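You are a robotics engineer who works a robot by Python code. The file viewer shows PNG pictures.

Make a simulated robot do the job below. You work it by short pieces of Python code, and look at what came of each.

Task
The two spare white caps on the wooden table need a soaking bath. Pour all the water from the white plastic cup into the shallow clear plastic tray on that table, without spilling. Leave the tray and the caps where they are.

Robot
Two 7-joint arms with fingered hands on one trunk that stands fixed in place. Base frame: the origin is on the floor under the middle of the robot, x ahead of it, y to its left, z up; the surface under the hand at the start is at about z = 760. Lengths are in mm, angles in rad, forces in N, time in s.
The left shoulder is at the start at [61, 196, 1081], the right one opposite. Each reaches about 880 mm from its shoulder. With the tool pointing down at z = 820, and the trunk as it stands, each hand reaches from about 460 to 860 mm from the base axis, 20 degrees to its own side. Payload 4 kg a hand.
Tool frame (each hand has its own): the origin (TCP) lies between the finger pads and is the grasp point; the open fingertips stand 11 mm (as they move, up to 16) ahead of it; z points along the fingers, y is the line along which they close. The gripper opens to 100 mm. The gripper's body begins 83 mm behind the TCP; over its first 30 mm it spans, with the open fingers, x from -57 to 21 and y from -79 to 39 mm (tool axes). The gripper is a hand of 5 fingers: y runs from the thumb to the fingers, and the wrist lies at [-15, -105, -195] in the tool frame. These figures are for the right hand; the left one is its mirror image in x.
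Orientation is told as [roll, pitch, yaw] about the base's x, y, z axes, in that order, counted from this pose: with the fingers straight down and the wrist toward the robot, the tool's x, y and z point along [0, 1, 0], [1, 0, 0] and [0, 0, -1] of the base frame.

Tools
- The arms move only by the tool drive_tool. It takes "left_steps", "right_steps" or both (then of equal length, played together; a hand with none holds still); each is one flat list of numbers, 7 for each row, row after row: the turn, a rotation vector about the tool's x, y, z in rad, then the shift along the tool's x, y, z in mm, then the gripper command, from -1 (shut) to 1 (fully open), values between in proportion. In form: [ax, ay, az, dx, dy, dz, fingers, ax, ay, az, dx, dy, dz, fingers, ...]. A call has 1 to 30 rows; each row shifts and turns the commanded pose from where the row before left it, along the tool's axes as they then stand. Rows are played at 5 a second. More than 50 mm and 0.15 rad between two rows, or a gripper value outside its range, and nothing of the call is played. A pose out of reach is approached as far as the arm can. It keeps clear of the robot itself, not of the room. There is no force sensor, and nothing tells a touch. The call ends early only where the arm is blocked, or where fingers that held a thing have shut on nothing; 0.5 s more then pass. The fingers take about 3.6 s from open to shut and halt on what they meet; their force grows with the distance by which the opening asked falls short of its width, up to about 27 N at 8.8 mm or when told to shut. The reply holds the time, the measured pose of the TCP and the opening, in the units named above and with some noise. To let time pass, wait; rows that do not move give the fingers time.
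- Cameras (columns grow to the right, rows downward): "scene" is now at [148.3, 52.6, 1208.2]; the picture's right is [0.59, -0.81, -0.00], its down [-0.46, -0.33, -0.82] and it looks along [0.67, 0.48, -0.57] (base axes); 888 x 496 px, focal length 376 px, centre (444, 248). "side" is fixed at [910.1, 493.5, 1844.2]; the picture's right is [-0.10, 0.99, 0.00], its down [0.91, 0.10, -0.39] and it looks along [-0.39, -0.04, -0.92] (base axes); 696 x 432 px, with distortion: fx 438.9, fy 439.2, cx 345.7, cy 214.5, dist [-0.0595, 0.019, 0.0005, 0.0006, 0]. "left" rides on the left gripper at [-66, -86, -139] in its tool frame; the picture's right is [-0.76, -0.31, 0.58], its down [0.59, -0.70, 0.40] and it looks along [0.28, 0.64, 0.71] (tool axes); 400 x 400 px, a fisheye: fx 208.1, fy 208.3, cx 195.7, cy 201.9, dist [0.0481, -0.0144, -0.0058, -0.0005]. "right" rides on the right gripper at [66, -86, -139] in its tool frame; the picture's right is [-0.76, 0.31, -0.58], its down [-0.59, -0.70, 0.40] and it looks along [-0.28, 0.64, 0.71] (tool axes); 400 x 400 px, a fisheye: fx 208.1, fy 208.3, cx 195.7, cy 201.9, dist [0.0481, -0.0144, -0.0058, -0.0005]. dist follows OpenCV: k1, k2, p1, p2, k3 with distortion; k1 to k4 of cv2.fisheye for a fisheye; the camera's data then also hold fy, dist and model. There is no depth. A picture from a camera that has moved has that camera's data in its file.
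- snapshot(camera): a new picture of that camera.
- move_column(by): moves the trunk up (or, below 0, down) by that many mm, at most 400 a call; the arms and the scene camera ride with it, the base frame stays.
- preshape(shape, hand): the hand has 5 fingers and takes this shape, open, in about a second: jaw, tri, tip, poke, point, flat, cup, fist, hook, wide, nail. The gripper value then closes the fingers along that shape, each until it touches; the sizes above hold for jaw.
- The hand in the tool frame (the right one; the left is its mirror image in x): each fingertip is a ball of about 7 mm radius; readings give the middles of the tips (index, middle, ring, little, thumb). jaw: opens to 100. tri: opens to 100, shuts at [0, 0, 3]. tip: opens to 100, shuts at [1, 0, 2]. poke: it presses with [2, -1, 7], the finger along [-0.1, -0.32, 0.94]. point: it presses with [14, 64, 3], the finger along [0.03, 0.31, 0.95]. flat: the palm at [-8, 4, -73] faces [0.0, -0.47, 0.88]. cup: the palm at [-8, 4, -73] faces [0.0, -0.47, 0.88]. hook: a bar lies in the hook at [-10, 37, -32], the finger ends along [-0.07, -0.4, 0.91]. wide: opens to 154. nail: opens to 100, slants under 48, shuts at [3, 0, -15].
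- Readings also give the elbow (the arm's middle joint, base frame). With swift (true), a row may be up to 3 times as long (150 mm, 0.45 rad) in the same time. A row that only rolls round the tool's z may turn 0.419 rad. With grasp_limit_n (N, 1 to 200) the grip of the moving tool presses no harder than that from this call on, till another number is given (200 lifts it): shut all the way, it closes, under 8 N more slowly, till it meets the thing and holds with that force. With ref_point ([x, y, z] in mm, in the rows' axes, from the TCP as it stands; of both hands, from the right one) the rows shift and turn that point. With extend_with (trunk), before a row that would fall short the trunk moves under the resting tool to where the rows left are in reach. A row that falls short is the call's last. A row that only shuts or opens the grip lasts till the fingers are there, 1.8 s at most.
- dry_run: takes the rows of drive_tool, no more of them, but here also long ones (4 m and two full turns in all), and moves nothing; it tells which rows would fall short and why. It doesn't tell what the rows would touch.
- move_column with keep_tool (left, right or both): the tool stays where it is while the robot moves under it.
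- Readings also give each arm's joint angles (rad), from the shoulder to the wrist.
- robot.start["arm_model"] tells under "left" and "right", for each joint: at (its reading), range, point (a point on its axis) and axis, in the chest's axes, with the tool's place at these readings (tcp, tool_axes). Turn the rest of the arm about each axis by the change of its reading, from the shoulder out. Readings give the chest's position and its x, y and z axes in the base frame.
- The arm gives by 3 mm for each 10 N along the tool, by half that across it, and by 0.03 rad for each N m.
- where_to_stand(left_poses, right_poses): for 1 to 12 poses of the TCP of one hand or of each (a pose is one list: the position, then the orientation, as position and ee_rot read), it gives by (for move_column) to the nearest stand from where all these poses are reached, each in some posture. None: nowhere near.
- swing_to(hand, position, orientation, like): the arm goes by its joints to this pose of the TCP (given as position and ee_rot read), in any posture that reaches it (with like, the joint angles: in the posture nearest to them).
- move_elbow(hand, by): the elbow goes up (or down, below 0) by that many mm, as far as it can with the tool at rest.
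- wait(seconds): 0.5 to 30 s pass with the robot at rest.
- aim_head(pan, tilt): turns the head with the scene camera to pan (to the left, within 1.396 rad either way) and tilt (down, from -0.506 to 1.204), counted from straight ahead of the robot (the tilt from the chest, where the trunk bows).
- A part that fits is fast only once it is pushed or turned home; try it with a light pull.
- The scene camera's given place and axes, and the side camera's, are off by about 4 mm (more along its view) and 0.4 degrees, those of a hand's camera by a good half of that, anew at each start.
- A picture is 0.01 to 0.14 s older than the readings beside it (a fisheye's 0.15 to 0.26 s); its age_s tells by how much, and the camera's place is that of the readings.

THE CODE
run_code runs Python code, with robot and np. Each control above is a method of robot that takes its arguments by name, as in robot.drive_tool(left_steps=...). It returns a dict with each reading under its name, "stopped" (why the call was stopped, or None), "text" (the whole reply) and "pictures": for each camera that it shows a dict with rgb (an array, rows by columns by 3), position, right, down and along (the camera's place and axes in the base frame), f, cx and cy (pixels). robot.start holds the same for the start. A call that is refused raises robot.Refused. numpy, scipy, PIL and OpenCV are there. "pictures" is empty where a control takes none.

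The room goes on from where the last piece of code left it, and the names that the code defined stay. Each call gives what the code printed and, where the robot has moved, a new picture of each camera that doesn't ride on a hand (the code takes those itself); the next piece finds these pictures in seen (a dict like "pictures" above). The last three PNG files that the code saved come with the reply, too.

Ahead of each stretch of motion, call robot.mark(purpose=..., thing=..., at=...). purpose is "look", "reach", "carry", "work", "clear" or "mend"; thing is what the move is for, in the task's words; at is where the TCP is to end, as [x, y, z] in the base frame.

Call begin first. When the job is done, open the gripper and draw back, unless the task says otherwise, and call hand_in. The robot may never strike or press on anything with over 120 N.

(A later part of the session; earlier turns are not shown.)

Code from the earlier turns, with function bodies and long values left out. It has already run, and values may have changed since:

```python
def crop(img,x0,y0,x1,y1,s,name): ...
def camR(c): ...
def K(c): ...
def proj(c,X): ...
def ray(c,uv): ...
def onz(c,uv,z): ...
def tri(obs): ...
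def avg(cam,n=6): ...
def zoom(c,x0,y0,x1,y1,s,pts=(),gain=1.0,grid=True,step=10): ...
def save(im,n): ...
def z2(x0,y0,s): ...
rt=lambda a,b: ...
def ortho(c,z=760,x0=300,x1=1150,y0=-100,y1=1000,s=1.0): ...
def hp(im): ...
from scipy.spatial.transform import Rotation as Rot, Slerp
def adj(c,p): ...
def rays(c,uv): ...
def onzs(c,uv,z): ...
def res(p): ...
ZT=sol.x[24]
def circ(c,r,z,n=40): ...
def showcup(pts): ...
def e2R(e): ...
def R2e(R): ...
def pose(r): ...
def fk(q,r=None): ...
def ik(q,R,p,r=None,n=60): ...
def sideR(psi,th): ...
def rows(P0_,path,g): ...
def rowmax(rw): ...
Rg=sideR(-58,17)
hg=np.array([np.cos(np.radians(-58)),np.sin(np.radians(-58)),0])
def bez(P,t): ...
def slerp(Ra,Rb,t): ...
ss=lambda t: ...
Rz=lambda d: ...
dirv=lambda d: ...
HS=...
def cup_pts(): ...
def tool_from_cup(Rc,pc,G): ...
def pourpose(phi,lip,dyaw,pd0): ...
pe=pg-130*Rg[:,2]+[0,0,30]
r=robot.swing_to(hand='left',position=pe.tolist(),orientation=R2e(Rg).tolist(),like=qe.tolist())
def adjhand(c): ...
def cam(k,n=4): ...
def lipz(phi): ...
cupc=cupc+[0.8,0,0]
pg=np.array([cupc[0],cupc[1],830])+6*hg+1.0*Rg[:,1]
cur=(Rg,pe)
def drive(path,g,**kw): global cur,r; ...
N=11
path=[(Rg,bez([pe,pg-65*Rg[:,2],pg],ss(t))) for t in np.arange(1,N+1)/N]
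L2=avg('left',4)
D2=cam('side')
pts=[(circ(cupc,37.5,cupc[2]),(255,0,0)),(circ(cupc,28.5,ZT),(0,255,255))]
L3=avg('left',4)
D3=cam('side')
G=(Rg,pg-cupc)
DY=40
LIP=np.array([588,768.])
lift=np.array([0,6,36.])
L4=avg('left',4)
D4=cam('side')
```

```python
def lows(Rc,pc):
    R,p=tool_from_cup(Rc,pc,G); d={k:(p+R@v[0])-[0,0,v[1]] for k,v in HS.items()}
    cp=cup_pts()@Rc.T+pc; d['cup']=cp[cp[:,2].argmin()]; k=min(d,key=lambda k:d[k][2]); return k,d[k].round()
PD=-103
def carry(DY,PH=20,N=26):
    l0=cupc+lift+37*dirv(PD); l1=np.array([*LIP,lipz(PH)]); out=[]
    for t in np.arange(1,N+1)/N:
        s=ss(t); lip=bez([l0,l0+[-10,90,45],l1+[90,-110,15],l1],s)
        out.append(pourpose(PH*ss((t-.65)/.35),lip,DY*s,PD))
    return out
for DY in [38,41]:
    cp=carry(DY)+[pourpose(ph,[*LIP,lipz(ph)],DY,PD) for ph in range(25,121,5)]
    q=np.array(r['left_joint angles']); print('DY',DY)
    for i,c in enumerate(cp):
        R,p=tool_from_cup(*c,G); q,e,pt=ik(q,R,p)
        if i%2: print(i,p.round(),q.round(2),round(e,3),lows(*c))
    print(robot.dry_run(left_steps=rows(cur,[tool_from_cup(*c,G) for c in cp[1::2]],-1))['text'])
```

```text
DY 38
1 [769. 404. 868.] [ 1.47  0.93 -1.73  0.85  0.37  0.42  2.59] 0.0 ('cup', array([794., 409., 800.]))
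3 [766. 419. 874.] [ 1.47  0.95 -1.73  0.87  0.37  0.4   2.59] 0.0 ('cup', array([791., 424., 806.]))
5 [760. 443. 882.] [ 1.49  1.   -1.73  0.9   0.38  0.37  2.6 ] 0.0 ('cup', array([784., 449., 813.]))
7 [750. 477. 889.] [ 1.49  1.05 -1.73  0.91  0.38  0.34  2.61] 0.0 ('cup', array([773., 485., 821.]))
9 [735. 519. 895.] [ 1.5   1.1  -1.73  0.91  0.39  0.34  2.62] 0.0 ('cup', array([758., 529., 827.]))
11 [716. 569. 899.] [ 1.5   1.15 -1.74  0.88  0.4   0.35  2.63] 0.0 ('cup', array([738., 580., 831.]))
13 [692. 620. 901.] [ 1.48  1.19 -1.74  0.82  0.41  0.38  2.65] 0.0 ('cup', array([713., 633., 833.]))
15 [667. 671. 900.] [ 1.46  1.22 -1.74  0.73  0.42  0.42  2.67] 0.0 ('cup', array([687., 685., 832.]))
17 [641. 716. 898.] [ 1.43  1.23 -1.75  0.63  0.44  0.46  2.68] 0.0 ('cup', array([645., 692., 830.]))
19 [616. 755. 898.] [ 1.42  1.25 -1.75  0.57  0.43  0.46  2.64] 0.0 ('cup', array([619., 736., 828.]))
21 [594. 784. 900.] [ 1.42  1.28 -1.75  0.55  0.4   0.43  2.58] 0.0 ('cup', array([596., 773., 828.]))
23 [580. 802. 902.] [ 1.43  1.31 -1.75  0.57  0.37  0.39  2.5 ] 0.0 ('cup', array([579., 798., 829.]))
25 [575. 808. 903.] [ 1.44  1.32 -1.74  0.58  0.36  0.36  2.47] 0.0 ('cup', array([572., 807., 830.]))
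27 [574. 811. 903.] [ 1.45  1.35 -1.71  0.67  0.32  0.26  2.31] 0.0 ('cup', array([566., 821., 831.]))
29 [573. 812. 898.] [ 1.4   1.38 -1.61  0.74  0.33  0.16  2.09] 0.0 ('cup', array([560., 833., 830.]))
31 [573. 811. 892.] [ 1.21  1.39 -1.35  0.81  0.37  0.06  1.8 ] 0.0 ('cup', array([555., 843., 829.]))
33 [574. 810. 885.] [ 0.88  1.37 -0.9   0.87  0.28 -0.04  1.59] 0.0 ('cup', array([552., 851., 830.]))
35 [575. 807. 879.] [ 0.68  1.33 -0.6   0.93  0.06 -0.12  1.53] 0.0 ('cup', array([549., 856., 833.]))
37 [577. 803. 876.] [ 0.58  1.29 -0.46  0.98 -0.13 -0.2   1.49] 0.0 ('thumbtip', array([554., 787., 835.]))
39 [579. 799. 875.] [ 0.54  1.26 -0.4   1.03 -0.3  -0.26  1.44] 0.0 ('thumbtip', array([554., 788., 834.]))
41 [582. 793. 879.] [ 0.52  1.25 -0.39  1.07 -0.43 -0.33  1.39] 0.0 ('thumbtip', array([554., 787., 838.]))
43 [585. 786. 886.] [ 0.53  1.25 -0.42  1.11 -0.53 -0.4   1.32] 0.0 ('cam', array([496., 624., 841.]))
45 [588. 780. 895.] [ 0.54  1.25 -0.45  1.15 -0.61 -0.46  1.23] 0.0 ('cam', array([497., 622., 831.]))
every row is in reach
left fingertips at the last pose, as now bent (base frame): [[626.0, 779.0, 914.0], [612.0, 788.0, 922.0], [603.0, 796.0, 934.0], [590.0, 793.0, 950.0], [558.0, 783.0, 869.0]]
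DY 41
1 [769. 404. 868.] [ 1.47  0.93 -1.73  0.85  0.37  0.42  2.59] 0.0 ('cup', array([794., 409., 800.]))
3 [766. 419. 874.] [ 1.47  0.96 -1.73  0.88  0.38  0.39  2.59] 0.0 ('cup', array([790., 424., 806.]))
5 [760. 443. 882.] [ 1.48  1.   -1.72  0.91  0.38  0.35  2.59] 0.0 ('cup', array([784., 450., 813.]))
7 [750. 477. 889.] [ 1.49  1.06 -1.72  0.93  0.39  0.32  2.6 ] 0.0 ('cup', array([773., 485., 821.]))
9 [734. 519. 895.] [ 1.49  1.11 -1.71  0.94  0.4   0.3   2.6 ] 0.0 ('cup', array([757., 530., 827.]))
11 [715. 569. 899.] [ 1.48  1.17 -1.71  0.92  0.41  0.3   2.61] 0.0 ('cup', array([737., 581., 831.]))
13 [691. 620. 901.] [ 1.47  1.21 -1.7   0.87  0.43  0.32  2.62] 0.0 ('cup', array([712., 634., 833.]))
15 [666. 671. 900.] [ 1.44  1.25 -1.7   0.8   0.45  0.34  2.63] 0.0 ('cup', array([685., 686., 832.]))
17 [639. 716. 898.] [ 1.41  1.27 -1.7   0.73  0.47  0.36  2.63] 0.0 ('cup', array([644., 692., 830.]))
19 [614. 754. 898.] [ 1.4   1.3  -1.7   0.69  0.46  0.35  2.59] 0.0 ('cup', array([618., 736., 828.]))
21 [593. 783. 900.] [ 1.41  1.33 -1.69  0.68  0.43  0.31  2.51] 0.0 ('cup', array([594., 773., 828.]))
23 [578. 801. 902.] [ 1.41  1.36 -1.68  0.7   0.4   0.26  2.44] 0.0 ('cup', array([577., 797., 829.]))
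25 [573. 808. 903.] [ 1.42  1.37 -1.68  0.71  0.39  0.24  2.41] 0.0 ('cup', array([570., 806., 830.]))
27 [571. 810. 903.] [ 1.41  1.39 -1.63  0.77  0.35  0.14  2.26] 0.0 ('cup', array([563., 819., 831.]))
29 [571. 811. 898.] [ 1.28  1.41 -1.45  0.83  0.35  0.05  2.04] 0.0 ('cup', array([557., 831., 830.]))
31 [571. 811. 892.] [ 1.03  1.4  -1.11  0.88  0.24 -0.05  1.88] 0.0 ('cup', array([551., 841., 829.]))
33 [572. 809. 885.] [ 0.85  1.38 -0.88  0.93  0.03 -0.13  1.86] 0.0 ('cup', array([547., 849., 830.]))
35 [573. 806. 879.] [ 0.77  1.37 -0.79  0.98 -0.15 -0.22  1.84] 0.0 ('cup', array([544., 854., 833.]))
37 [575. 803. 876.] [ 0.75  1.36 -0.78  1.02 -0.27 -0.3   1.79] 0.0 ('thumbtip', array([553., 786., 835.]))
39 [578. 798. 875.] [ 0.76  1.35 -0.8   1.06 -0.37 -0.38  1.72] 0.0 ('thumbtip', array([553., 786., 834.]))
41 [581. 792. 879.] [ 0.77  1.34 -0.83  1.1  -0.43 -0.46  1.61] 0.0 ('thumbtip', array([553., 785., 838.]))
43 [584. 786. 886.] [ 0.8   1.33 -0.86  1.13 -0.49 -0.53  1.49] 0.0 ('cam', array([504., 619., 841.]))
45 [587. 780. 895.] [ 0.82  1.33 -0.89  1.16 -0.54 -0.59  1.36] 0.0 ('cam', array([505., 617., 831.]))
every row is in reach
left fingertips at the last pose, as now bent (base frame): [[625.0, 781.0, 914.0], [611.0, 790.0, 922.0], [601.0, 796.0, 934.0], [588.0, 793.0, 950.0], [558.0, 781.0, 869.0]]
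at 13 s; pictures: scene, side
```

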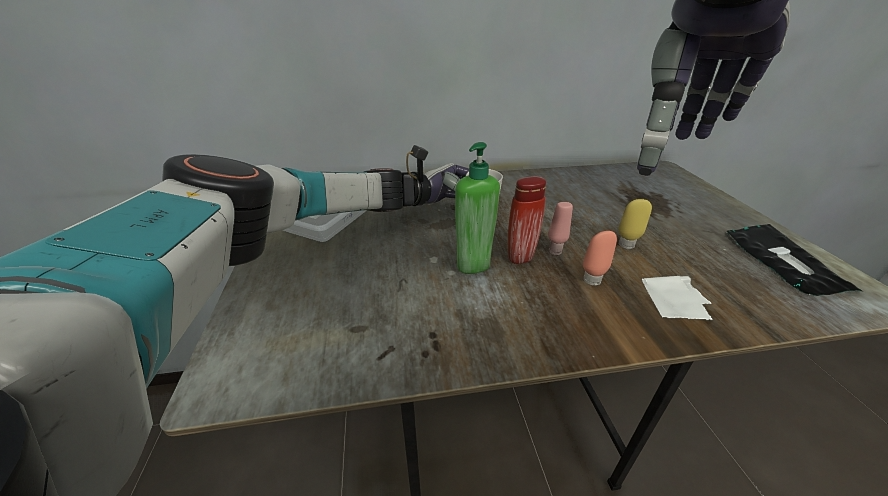

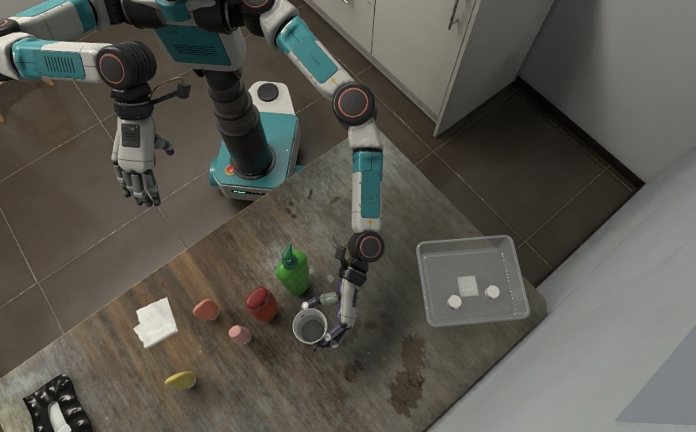

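```python
LIP=np.array([586,776.]); DY=41
dyw=lambda ph: float(np.interp(ph,[20,45,70,95,120],[DY,DY-5,DY-10.5,DY-15.5,DY-19.5]))
cp=carry(DY)+[pourpose(ph,[*LIP,lipz(ph)],dyw(ph),PD) for ph in range(25,121,5)]
q=np.array(r['left_joint angles'])
for i,c in enumerate(cp):
    R,p=tool_from_cup(*c,G); q,e,pt=ik(q,R,p)
    if i%2: print(i,p.round(),q.round(2),round(e,3),lows(*c),pt[5].round())
print(robot.dry_run(left_steps=rows(cur,[tool_from_cup(*c,G) for c in cp[1::2]],-1))['text'])
```

```text
1 [769. 404. 868.] [ 1.47  0.93 -1.73  0.85  0.37  0.42  2.59] 0.0 ('cup', array([794., 409., 800.])) [578. 508. 911.]
3 [766. 419. 874.] [ 1.47  0.96 -1.73  0.88  0.38  0.39  2.59] 0.0 ('cup', array([790., 424., 806.])) [571. 516. 917.]
5 [760. 443. 882.] [ 1.48  1.   -1.72  0.91  0.38  0.35  2.59] 0.0 ('cup', array([784., 450., 813.])) [560. 530. 924.]
7 [749. 478. 889.] [ 1.49  1.06 -1.72  0.93  0.39  0.32  2.6 ] 0.0 ('cup', array([773., 486., 821.])) [544. 552. 932.]
9 [734. 521. 895.] [ 1.49  1.11 -1.72  0.93  0.4   0.31  2.61] 0.0 ('cup', array([757., 532., 827.])) [524. 580. 938.]
11 [714. 572. 899.] [ 1.49  1.17 -1.72  0.9   0.41  0.31  2.62] 0.0 ('cup', array([736., 584., 831.])) [500. 614. 942.]
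13 [690. 625. 901.] [ 1.47  1.21 -1.72  0.85  0.42  0.33  2.63] 0.0 ('cup', array([711., 639., 833.])) [474. 649. 943.]
15 [664. 677. 900.] [ 1.45  1.24 -1.72  0.77  0.44  0.37  2.64] 0.0 ('cup', array([684., 692., 832.])) [446. 683. 943.]
17 [637. 723. 898.] [ 1.42  1.25 -1.72  0.68  0.46  0.4   2.65] 0.0 ('cup', array([642., 699., 830.])) [420. 712. 942.]
19 [612. 762. 898.] [ 1.41  1.27 -1.72  0.62  0.45  0.4   2.62] 0.0 ('cup', array([616., 744., 828.])) [397. 734. 947.]
21 [591. 791. 900.] [ 1.41  1.3  -1.72  0.6   0.42  0.36  2.55] 0.0 ('cup', array([592., 781., 828.])) [380. 747. 954.]
23 [576. 809. 902.] [ 1.42  1.33 -1.71  0.62  0.39  0.31  2.48] 0.0 ('cup', array([575., 805., 829.])) [369. 753. 961.]
25 [571. 816. 903.] [ 1.43  1.34 -1.71  0.63  0.38  0.28  2.45] 0.0 ('cup', array([568., 814., 830.])) [366. 755. 964.]
27 [571. 818. 903.] [ 1.44  1.34 -1.71  0.63  0.31  0.27  2.33] 0.0 ('cup', array([563., 828., 831.])) [369. 755. 970.]
29 [572. 820. 898.] [ 1.41  1.34 -1.65  0.63  0.28  0.25  2.15] 0.0 ('cup', array([559., 841., 830.])) [373. 752. 969.]
31 [574. 820. 892.] [ 1.35  1.33 -1.55  0.65  0.29  0.22  1.93] 0.0 ('cup', array([557., 853., 829.])) [377. 748. 966.]
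33 [576. 819. 885.] [ 1.24  1.33 -1.39  0.67  0.32  0.2   1.66] 0.0 ('cup', array([557., 862., 830.])) [381. 742. 959.]
35 [578. 817. 879.] [ 1.1   1.32 -1.19  0.7   0.37  0.18  1.37] 0.0 ('cup', array([559., 869., 833.])) [385. 735. 951.]
37 [581. 813. 876.] [ 0.93  1.31 -0.94  0.74  0.42  0.15  1.06] 0.0 ('thumbtip', array([556., 801., 835.])) [388. 727. 943.]
39 [583. 808. 875.] [ 0.76  1.28 -0.67  0.8   0.42  0.13  0.78] 0.0 ('thumbtip', array([556., 802., 834.])) [390. 717. 936.]
41 [586. 802. 879.] [ 0.61  1.25 -0.44  0.85  0.38  0.12  0.55] 0.0 ('thumbtip', array([557., 802., 838.])) [391. 708. 931.]
43 [588. 795. 886.] [ 0.51  1.21 -0.25  0.91  0.3   0.12  0.36] 0.0 ('cam', array([460., 661., 841.])) [392. 698. 928.]
45 [589. 787. 895.] [ 0.44  1.17 -0.11  0.96  0.22  0.13  0.2 ] 0.0 ('cam', array([457., 662., 831.])) [392. 690. 926.]
every row is in reach
left fingertips at the last pose, as now bent (base frame): [[625.0, 775.0, 914.0], [615.0, 789.0, 922.0], [608.0, 798.0, 934.0], [595.0, 799.0, 950.0], [562.0, 799.0, 869.0]]
at 13 s; pictures: scene, side
```

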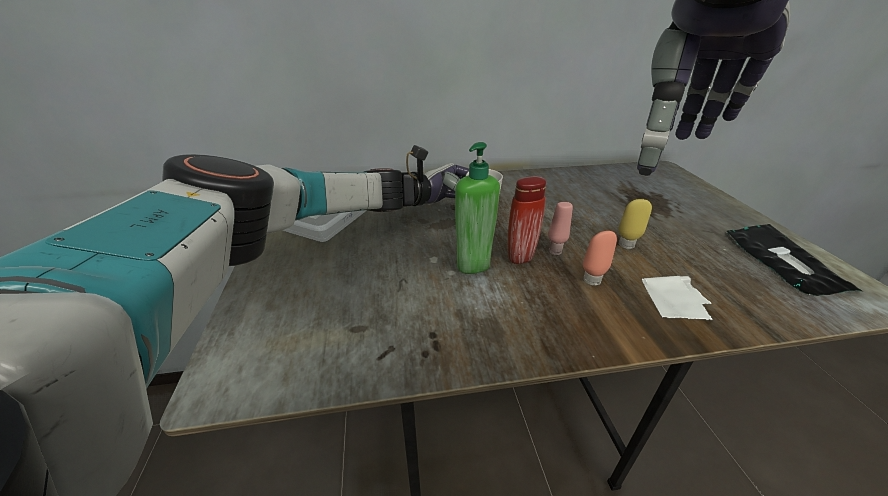

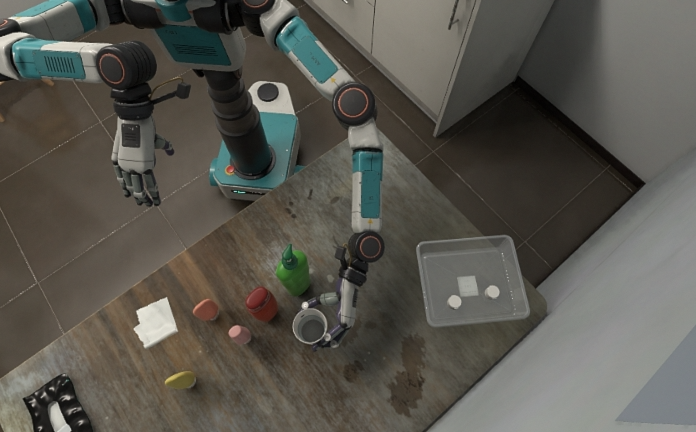

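```python
path=[tool_from_cup(*c,G) for c in carry(DY,N=28)]
robot.mark(purpose='carry',thing='white plastic cup',at=path[-1][1].round(1).tolist())
drive(path,-1)
def look(extra=()):
    global Lx,Dx,Sx
    Lx=avg('left',3); Dx=cam('side',3); Sx=cam('scene',3)
    Rm,pm=pose(r); Rc=Rm@G[0].T; pc=pm-Rc@G[1]; cpts=cup_pts()@Rc.T+pc; lip=pc+Rc@(37*dirv(PD))
    print('lip',lip,'tilt',np.degrees(np.arccos(Rc[2,2])))
    pts=[(cpts[::2],(255,0,0)),([[lip[0],lip[1],765]],(0,0,255))]+list(extra)
    save(zoom(Lx,60,100,400,400,3,pts,gain=1.4,step=20),'a.png')
    save(np.hstack([zoom(Dx,400,200,560,340,5,pts,gain=1.4),zoom(Sx,225,110,385,250,5,pts,gain=1.4)]),'b.png')
look()
```

```text
(28, np.float64(0.057749941174289283), np.float64(27.252028793164353))
t 19.3 stopped None pos [570.8 816.5 902.2] err [ 0.23   0.936 -0.764] rot err [-0.002 -0.003 -0.001] gap 61.7
q [1.396, 1.344, -1.663, 0.627, 0.342, 0.288, 2.468] el [160.4, 525.7, 1044.2] tips [[-4.4, 42.1, 3.9], [11.5, 35.4, 4.3], [28.1, 36.2, 0.3], [43.2, 35.6, -13.5], [0.1, -39.1, 3.2]] chest [42.5, 1.0, 1082.6]
lip [586.138 776.965 920.378] tilt 19.796219968694427
at 19 s; pictures: scene, side, a.png, b.png
```

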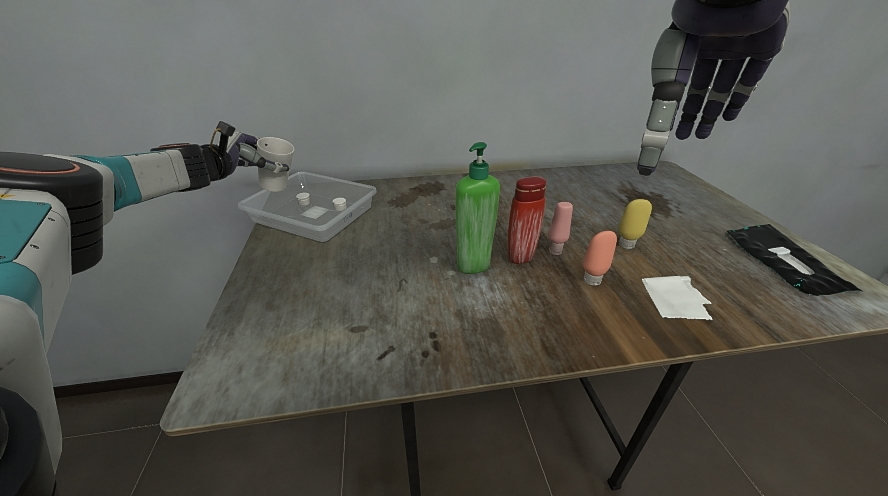

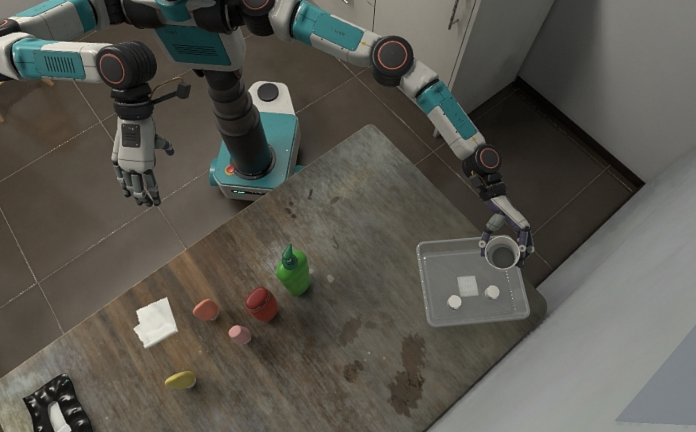

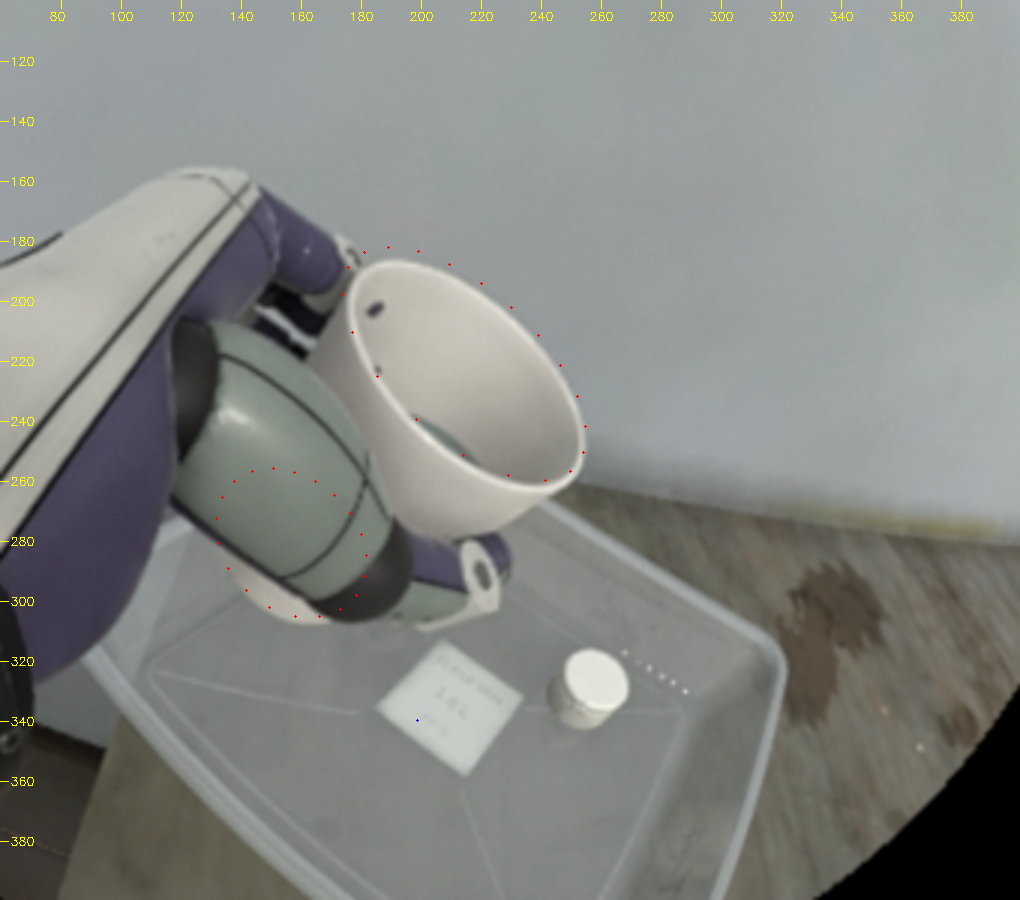

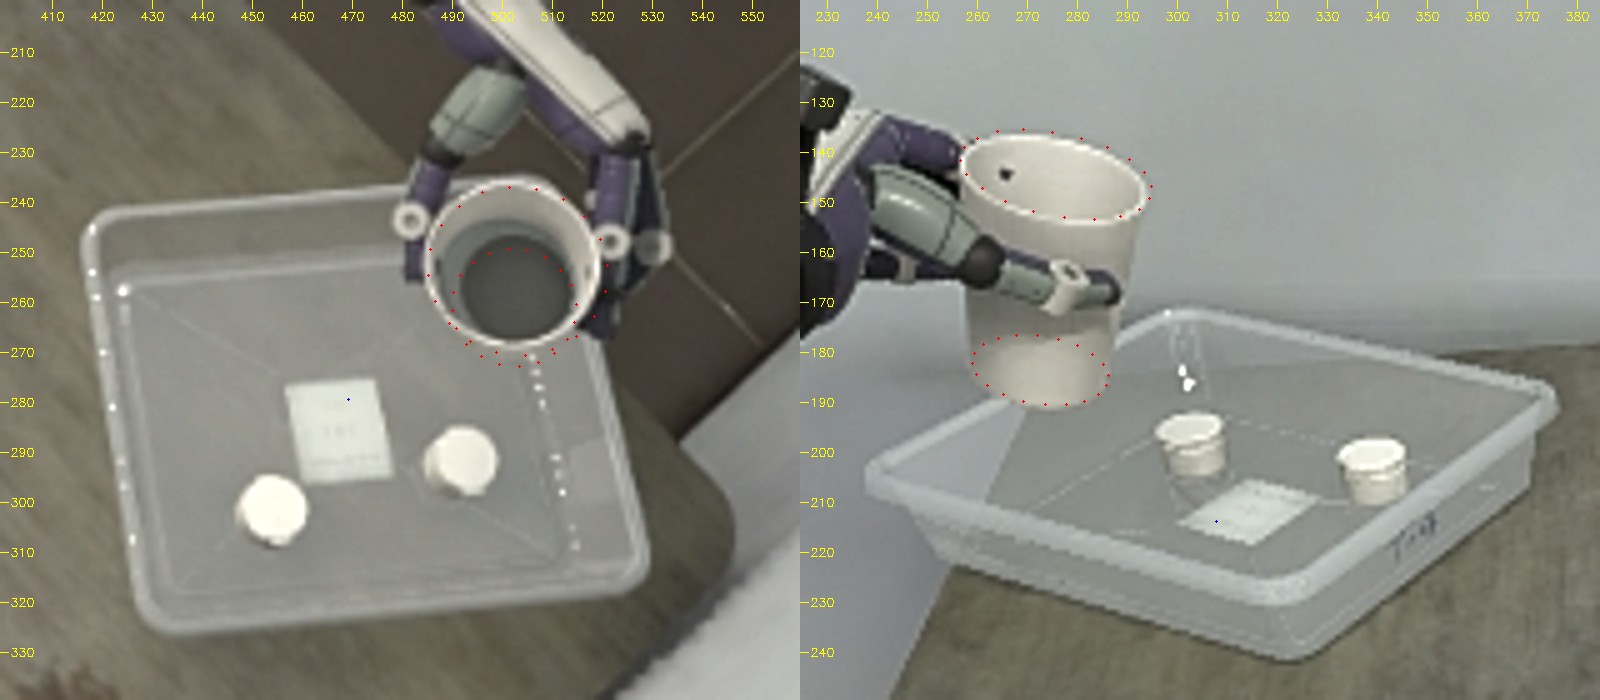

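```python
def lipat(ph):
    s=float(np.clip((ph-20)/30,0,1))
    return np.array([586+2*s,776-14*s+8*float(np.clip((ph-75)/30,0,1))*0,np.interp(ph,[20,30,45,60,75,90,105,120],[lipz(20),911,890,867,846,836,838,848])])
pp=lambda ph: pourpose(ph,lipat(ph),dyw(ph),PD)
steps=[1.5,3,4,4.5,4.5,4,3.5,2.5,2]+[1.2]*15+[0.6]
phs=20+np.cumsum(steps); print(phs); print([lows(*pp(p)) for p in (45,55,65,75,90,105,115)])
robot.mark(purpose='work',thing='pour the water from the white plastic cup into the clear plastic tray',at=tool_from_cup(*pp(115),G)[1].round(1).tolist())
drive([tool_from_cup(*pp(p),G) for p in phs],-1); ph=phs[-1]
look()
```

```text
[21.5 24.5 28.5 33.  37.5 41.5 45.  47.5 49.5 50.7 51.9 53.1 54.3 55.5 56.7 57.9 59.1 60.3 61.5 62.7 63.9 65.1 66.3 67.5 68.1]
[('cup', array([560., 835., 826.])), ('cup', array([559., 843., 825.])), ('cup', array([560., 852., 826.])), ('cup', array([562., 857., 829.])), ('thumbtip', array([558., 788., 828.])), ('cup', array([591., 763., 838.])), ('cam', array([461., 647., 834.]))]
(25, np.float64(0.08009441935859905), np.float64(3.1745909374109003))
t 24.8 stopped None pos [578.7 803.4 874.4] err [-1.214  0.303 -0.608] rot err [-0.006  0.002  0.002] gap 61.6
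q [0.935, 1.34, -0.981, 0.798, 0.328, 0.106, 1.396] el [145.3, 523.5, 1019.2] tips [[-5.3, 42.3, 3.9], [11.5, 35.4, 4.3], [28.1, 36.2, 0.3], [43.2, 35.6, -13.5], [1.0, -38.6, 3.4]] chest [42.5, 0.9, 1082.6]
lip [586.833 762.199 855.295] tilt 67.79403716650432
at 27 s; pictures: scene, side, a.png, b.png
```

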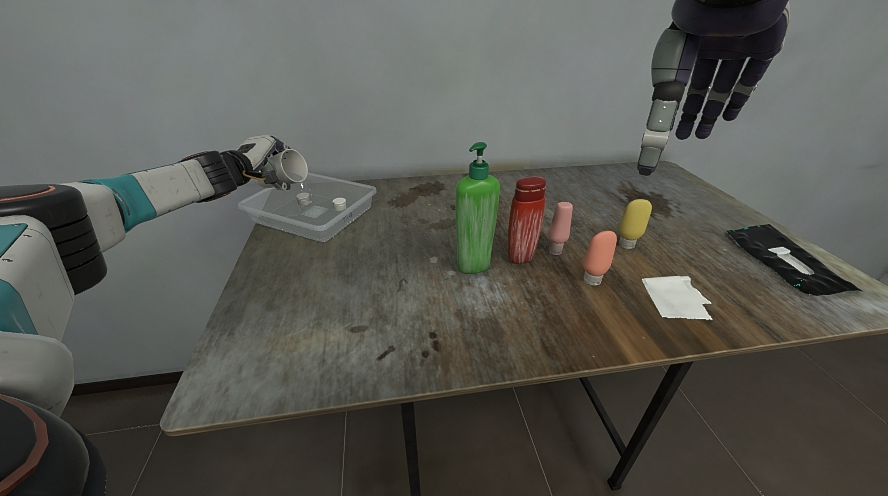

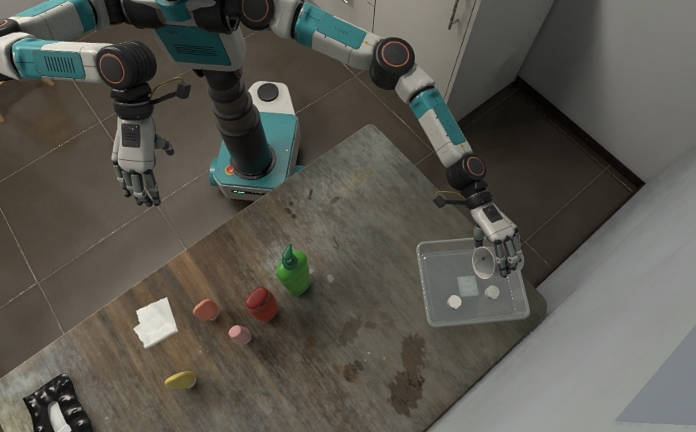

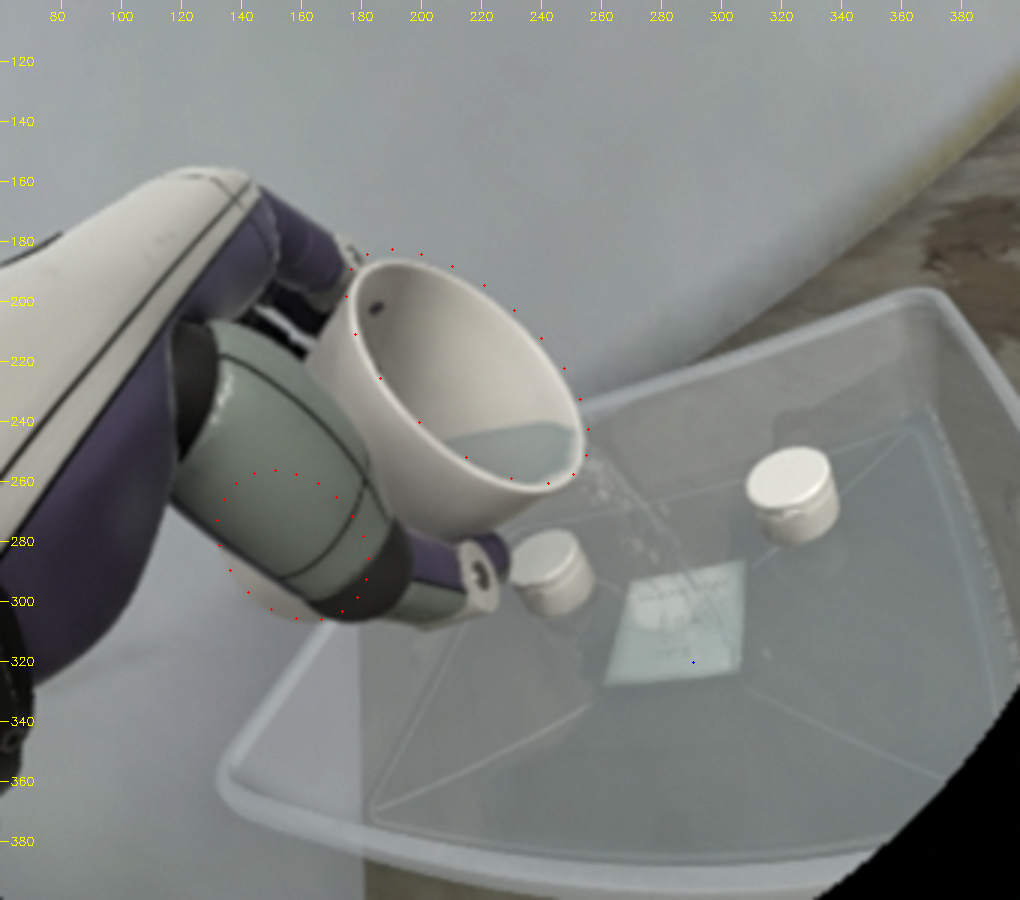

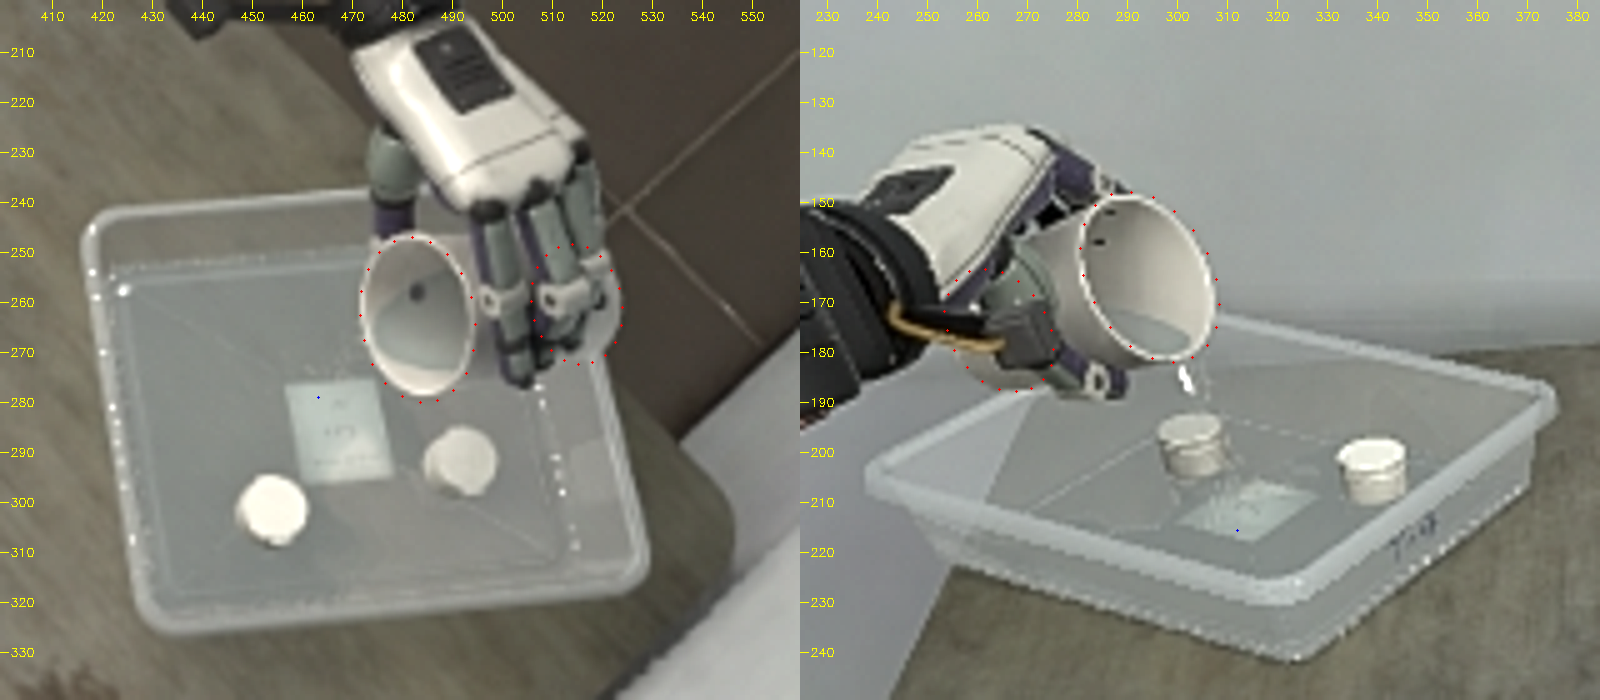

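```python
steps=[1]+[1.4]*14+[2,2.5,3,3.5,3.5,3.5,3,2.5,1.5]
phs=ph+np.cumsum(steps); print(phs[-1])
path=[tool_from_cup(*pp(p),G) for p in phs]; path+=[path[-1]]*6
t=robot.dry_run(left_steps=rows(cur,path,-1))['text']; print(t)
if 'every row is in reach' in t:
    drive(path,-1); ph=phs[-1]
look()
```

```text
113.70000000000003
every row is in reach
left fingertips at the last pose, as now bent (base frame): [[625.0, 769.0, 910.0], [615.0, 783.0, 915.0], [608.0, 793.0, 926.0], [594.0, 796.0, 941.0], [563.0, 785.0, 860.0]]
(30, np.float64(0.06186325005686303), np.float64(3.745460192828851))
t 34.6 stopped None pos [590.2 778.9 885.9] err [-0.158  1.016 -1.153] rot err [-0.003 -0.004  0.004] gap 61.7
q [0.394, 1.143, -0.045, 1.011, -0.058, 0.059, 0.552] el [126.5, 508.9, 950.9] tips [[-6.3, 41.9, 2.9], [11.5, 35.4, 4.3], [27.2, 36.0, 0.8], [43.2, 35.6, -13.5], [-1.0, -39.1, 3.2]] chest [42.4, 0.8, 1082.7]
lip [588.086 762.891 842.681] tilt 113.50667528793583
at 35 s; pictures: scene, side, a.png, b.png
```

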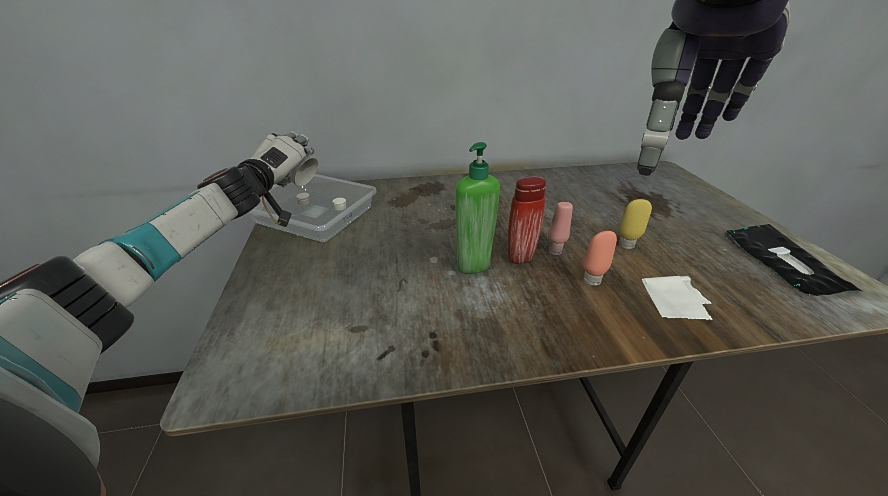

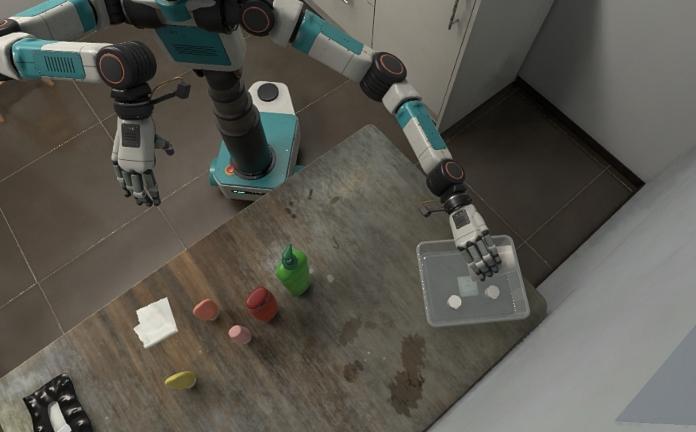

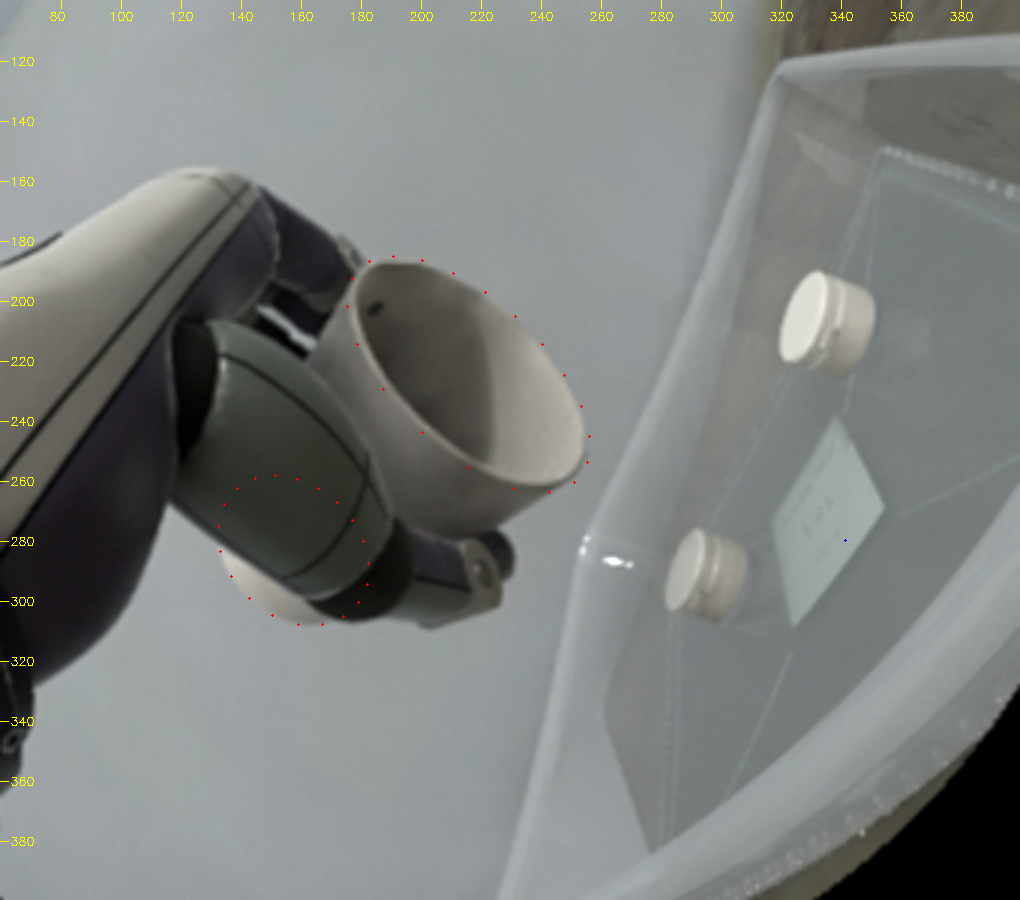

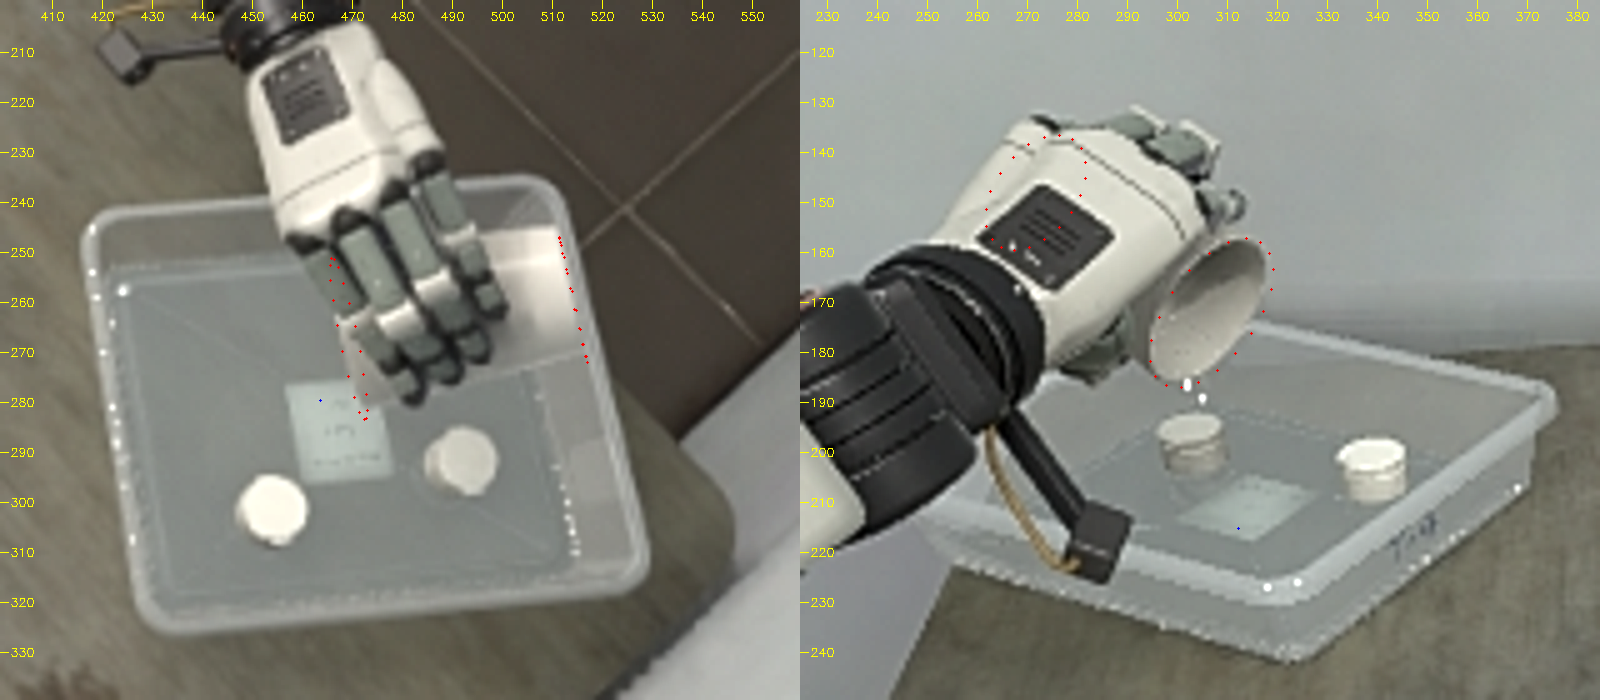

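```python
dense=[pp(p) for p in np.linspace(ph,20,120)]+carry(DY,N=300)[::-1][1:]+[(np.eye(3),cupc+lift+(np.array([0,1,14])-lift)*t) for t in np.linspace(0,1,20)]
dense=[tool_from_cup(*c,G) for c in dense]
def retime(dense,N,ramp=0.14,w=280):
    ds=[np.hypot(np.linalg.norm(b[1]-a[1]),w*np.linalg.norm(Rot.from_matrix(a[0].T@b[0]).as_rotvec())) for a,b in zip(dense,dense[1:])]
    s=np.r_[0,np.cumsum(ds)]; t=(np.arange(N)+.5)/N; v=np.minimum(1,np.minimum(t,1-t)/ramp); u=np.cumsum(v)/v.sum()*s[-1]; out=[]
    for x in u:
        f=np.interp(x,s,np.arange(len(s))); i=min(int(f),len(s)-2); f-=i
        out.append((slerp(dense[i][0],dense[i+1][0],f),dense[i][1]*(1-f)+dense[i+1][1]*f))
    return out
path=retime(dense,30,ramp=0.12,w=300); rw=rows(cur,path,-1); print(rowmax(rw))
q=np.array(r['left_joint angles'])
for R,p in path:
    q,e,pt=ik(q,R,p); Rc=R@G[0].T; print(p.round(),q.round(2),round(e,3),pt[3].round(),lows(Rc,p-Rc@G[1]))
t=robot.dry_run(left_steps=rows(cur,path[:-1]+[(Rg,pg)],-1))['text']; print(t)
if 'every row is in reach' in t and rowmax(rw)[1]<0.15 and rowmax(rw)[2]<50:
    robot.mark(purpose='carry',thing='white plastic cup',at=pg.round(1).tolist())
    drive(path,-1)
    L5=avg('left',4); D5=cam('side')
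    save(np.hstack([zoom(L3,100,130,340,370,3,gain=1.4,step=20),zoom(L5,100,130,340,370,3,gain=1.4,step=20)]),'a.png')
    save(zoom(D5,240,220,400,370,6,gain=1.6),'b.png')
```

```text
(30, np.float64(0.13643197884812666), np.float64(37.83283034937443))
[590. 779. 886.] [ 0.41  1.15 -0.07  1.   -0.05  0.06  0.57] 0.0 [128. 509. 952.] ('cam', array([461., 647., 837.]))
[590. 781. 883.] [ 0.42  1.16 -0.11  0.99 -0.01  0.06  0.61] 0.0 [129. 511. 956.] ('cam', array([462., 647., 840.]))
[589. 785. 878.] [ 0.46  1.19 -0.17  0.96  0.04  0.06  0.68] 0.0 [132. 513. 963.] ('cup', array([591., 763., 838.]))
[587. 790. 874.] [ 0.52  1.22 -0.29  0.92  0.13  0.06  0.79] 0.0 [135. 516. 974.] ('thumbtip', array([559., 788., 832.]))
[585. 794. 870.] [ 0.59  1.25 -0.43  0.88  0.21  0.07  0.91] 0.0 [139. 519. 985.] ('thumbtip', array([558., 788., 828.]))
[583. 798. 870.] [ 0.7   1.29 -0.61  0.85  0.28  0.08  1.05] 0.0 [142. 522. 998.] ('thumbtip', array([558., 787., 829.]))
[581. 801. 871.] [ 0.82  1.32 -0.81  0.81  0.34  0.1   1.21] 0.0 [ 145.  524. 1010.] ('cup', array([562., 856., 828.]))
[579. 804. 876.] [ 0.97  1.34 -1.03  0.79  0.36  0.11  1.41] 0.0 [ 148.  525. 1023.] ('cup', array([560., 852., 826.]))
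[578. 805. 881.] [ 1.11  1.36 -1.23  0.78  0.36  0.13  1.61] 0.0 [ 149.  526. 1032.] ('cup', array([559., 847., 825.]))
[576. 806. 887.] [ 1.23  1.37 -1.39  0.77  0.35  0.14  1.81] 0.0 [ 150.  527. 1040.] ('cup', array([559., 840., 825.]))
[574. 809. 892.] [ 1.33  1.37 -1.54  0.74  0.33  0.17  2.  ] 0.0 [ 153.  527. 1045.] ('cup', array([560., 835., 826.]))
[572. 812. 897.] [ 1.4   1.36 -1.63  0.7   0.32  0.21  2.18] 0.0 [ 156.  526. 1048.] ('cup', array([561., 829., 827.]))
[571. 814. 901.] [ 1.43  1.36 -1.69  0.67  0.33  0.25  2.32] 0.0 [ 159.  526. 1048.] ('cup', array([564., 822., 829.]))
[571. 815. 903.] [ 1.43  1.35 -1.71  0.64  0.37  0.28  2.44] 0.0 [ 162.  525. 1047.] ('cup', array([568., 815., 830.]))
[584. 800. 901.] [ 1.42  1.32 -1.72  0.61  0.41  0.34  2.52] 0.0 [ 171.  521. 1043.] ('cup', array([584., 793., 829.]))
[600. 779. 899.] [ 1.41  1.29 -1.73  0.6   0.44  0.38  2.58] 0.0 [ 179.  518. 1039.] ('cup', array([603., 765., 828.]))
[617. 755. 898.] [ 1.41  1.27 -1.73  0.62  0.46  0.4   2.63] 0.0 [ 185.  515. 1037.] ('cup', array([622., 735., 829.]))
[636. 726. 898.] [ 1.42  1.25 -1.72  0.67  0.46  0.4   2.65] 0.0 [ 190.  514. 1037.] ('cup', array([641., 702., 830.]))
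[655. 693. 899.] [ 1.44  1.24 -1.72  0.73  0.46  0.38  2.65] 0.0 [ 194.  512. 1039.] ('cup', array([674., 709., 831.]))
[673. 660. 901.] [ 1.46  1.23 -1.72  0.8   0.44  0.36  2.64] 0.0 [ 199.  510. 1040.] ('cup', array([693., 675., 832.]))
[690. 626. 901.] [ 1.47  1.21 -1.72  0.85  0.43  0.34  2.63] 0.0 [ 205.  507. 1041.] ('cup', array([710., 640., 833.]))
[705. 592. 900.] [ 1.48  1.18 -1.72  0.89  0.42  0.32  2.62] 0.0 [ 214.  503. 1041.] ('cup', array([727., 605., 832.]))
[720. 557. 898.] [ 1.49  1.15 -1.72  0.91  0.41  0.31  2.61] 0.0 [ 223.  498. 1040.] ('cup', array([742., 569., 830.]))
[734. 523. 895.] [ 1.49  1.11 -1.72  0.93  0.4   0.31  2.6 ] 0.0 [ 235.  492. 1038.] ('cup', array([756., 533., 827.]))
[746. 488. 891.] [ 1.49  1.07 -1.72  0.93  0.4   0.32  2.6 ] 0.0 [ 247.  483. 1035.] ('cup', array([769., 497., 823.]))
[757. 454. 884.] [ 1.49  1.02 -1.73  0.92  0.39  0.34  2.59] 0.0 [ 261.  473. 1030.] ('cup', array([780., 461., 816.]))
[765. 422. 875.] [ 1.48  0.96 -1.73  0.88  0.38  0.38  2.59] 0.0 [ 275.  461. 1025.] ('cup', array([790., 427., 807.]))
[770. 400. 866.] [ 1.47  0.92 -1.74  0.84  0.38  0.43  2.59] 0.0 [ 286.  451. 1019.] ('cup', array([795., 404., 798.]))
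[770. 396. 850.] [ 1.42  0.89 -1.71  0.81  0.4   0.44  2.55] 0.0 [ 289.  445. 1008.] ('cup', array([795., 400., 781.]))
[770. 395. 844.] [ 1.41  0.89 -1.7   0.8   0.4   0.44  2.54] 0.0 [ 290.  444. 1005.] ('cup', array([795., 399., 776.]))
every row is in reach
left fingertips at the last pose, as now bent (base frame): [[808.0, 412.0, 835.0], [801.0, 412.0, 818.0], [797.0, 419.0, 804.0], [786.0, 433.0, 793.0], [739.0, 370.0, 830.0]]
(30, np.float64(0.13643197884812666), np.float64(37.83283034937443))
t 41.1 stopped None pos [769.7 394.  843.6] err [-0.517 -0.628 -0.4  ] rot err [0.003 0.005 0.003] gap 61.8
q [1.389, 0.892, -1.655, 0.812, 0.337, 0.431, 2.574] el [289.0, 442.2, 1003.1] tips [[-6.3, 41.9, 2.9], [11.5, 35.4, 4.3], [27.2, 36.0, 0.8], [43.2, 35.6, -13.5], [0.0, -39.0, 3.1]] chest [42.5, 0.7, 1082.6]
at 41 s; pictures: scene, side, a.png, b.png
```

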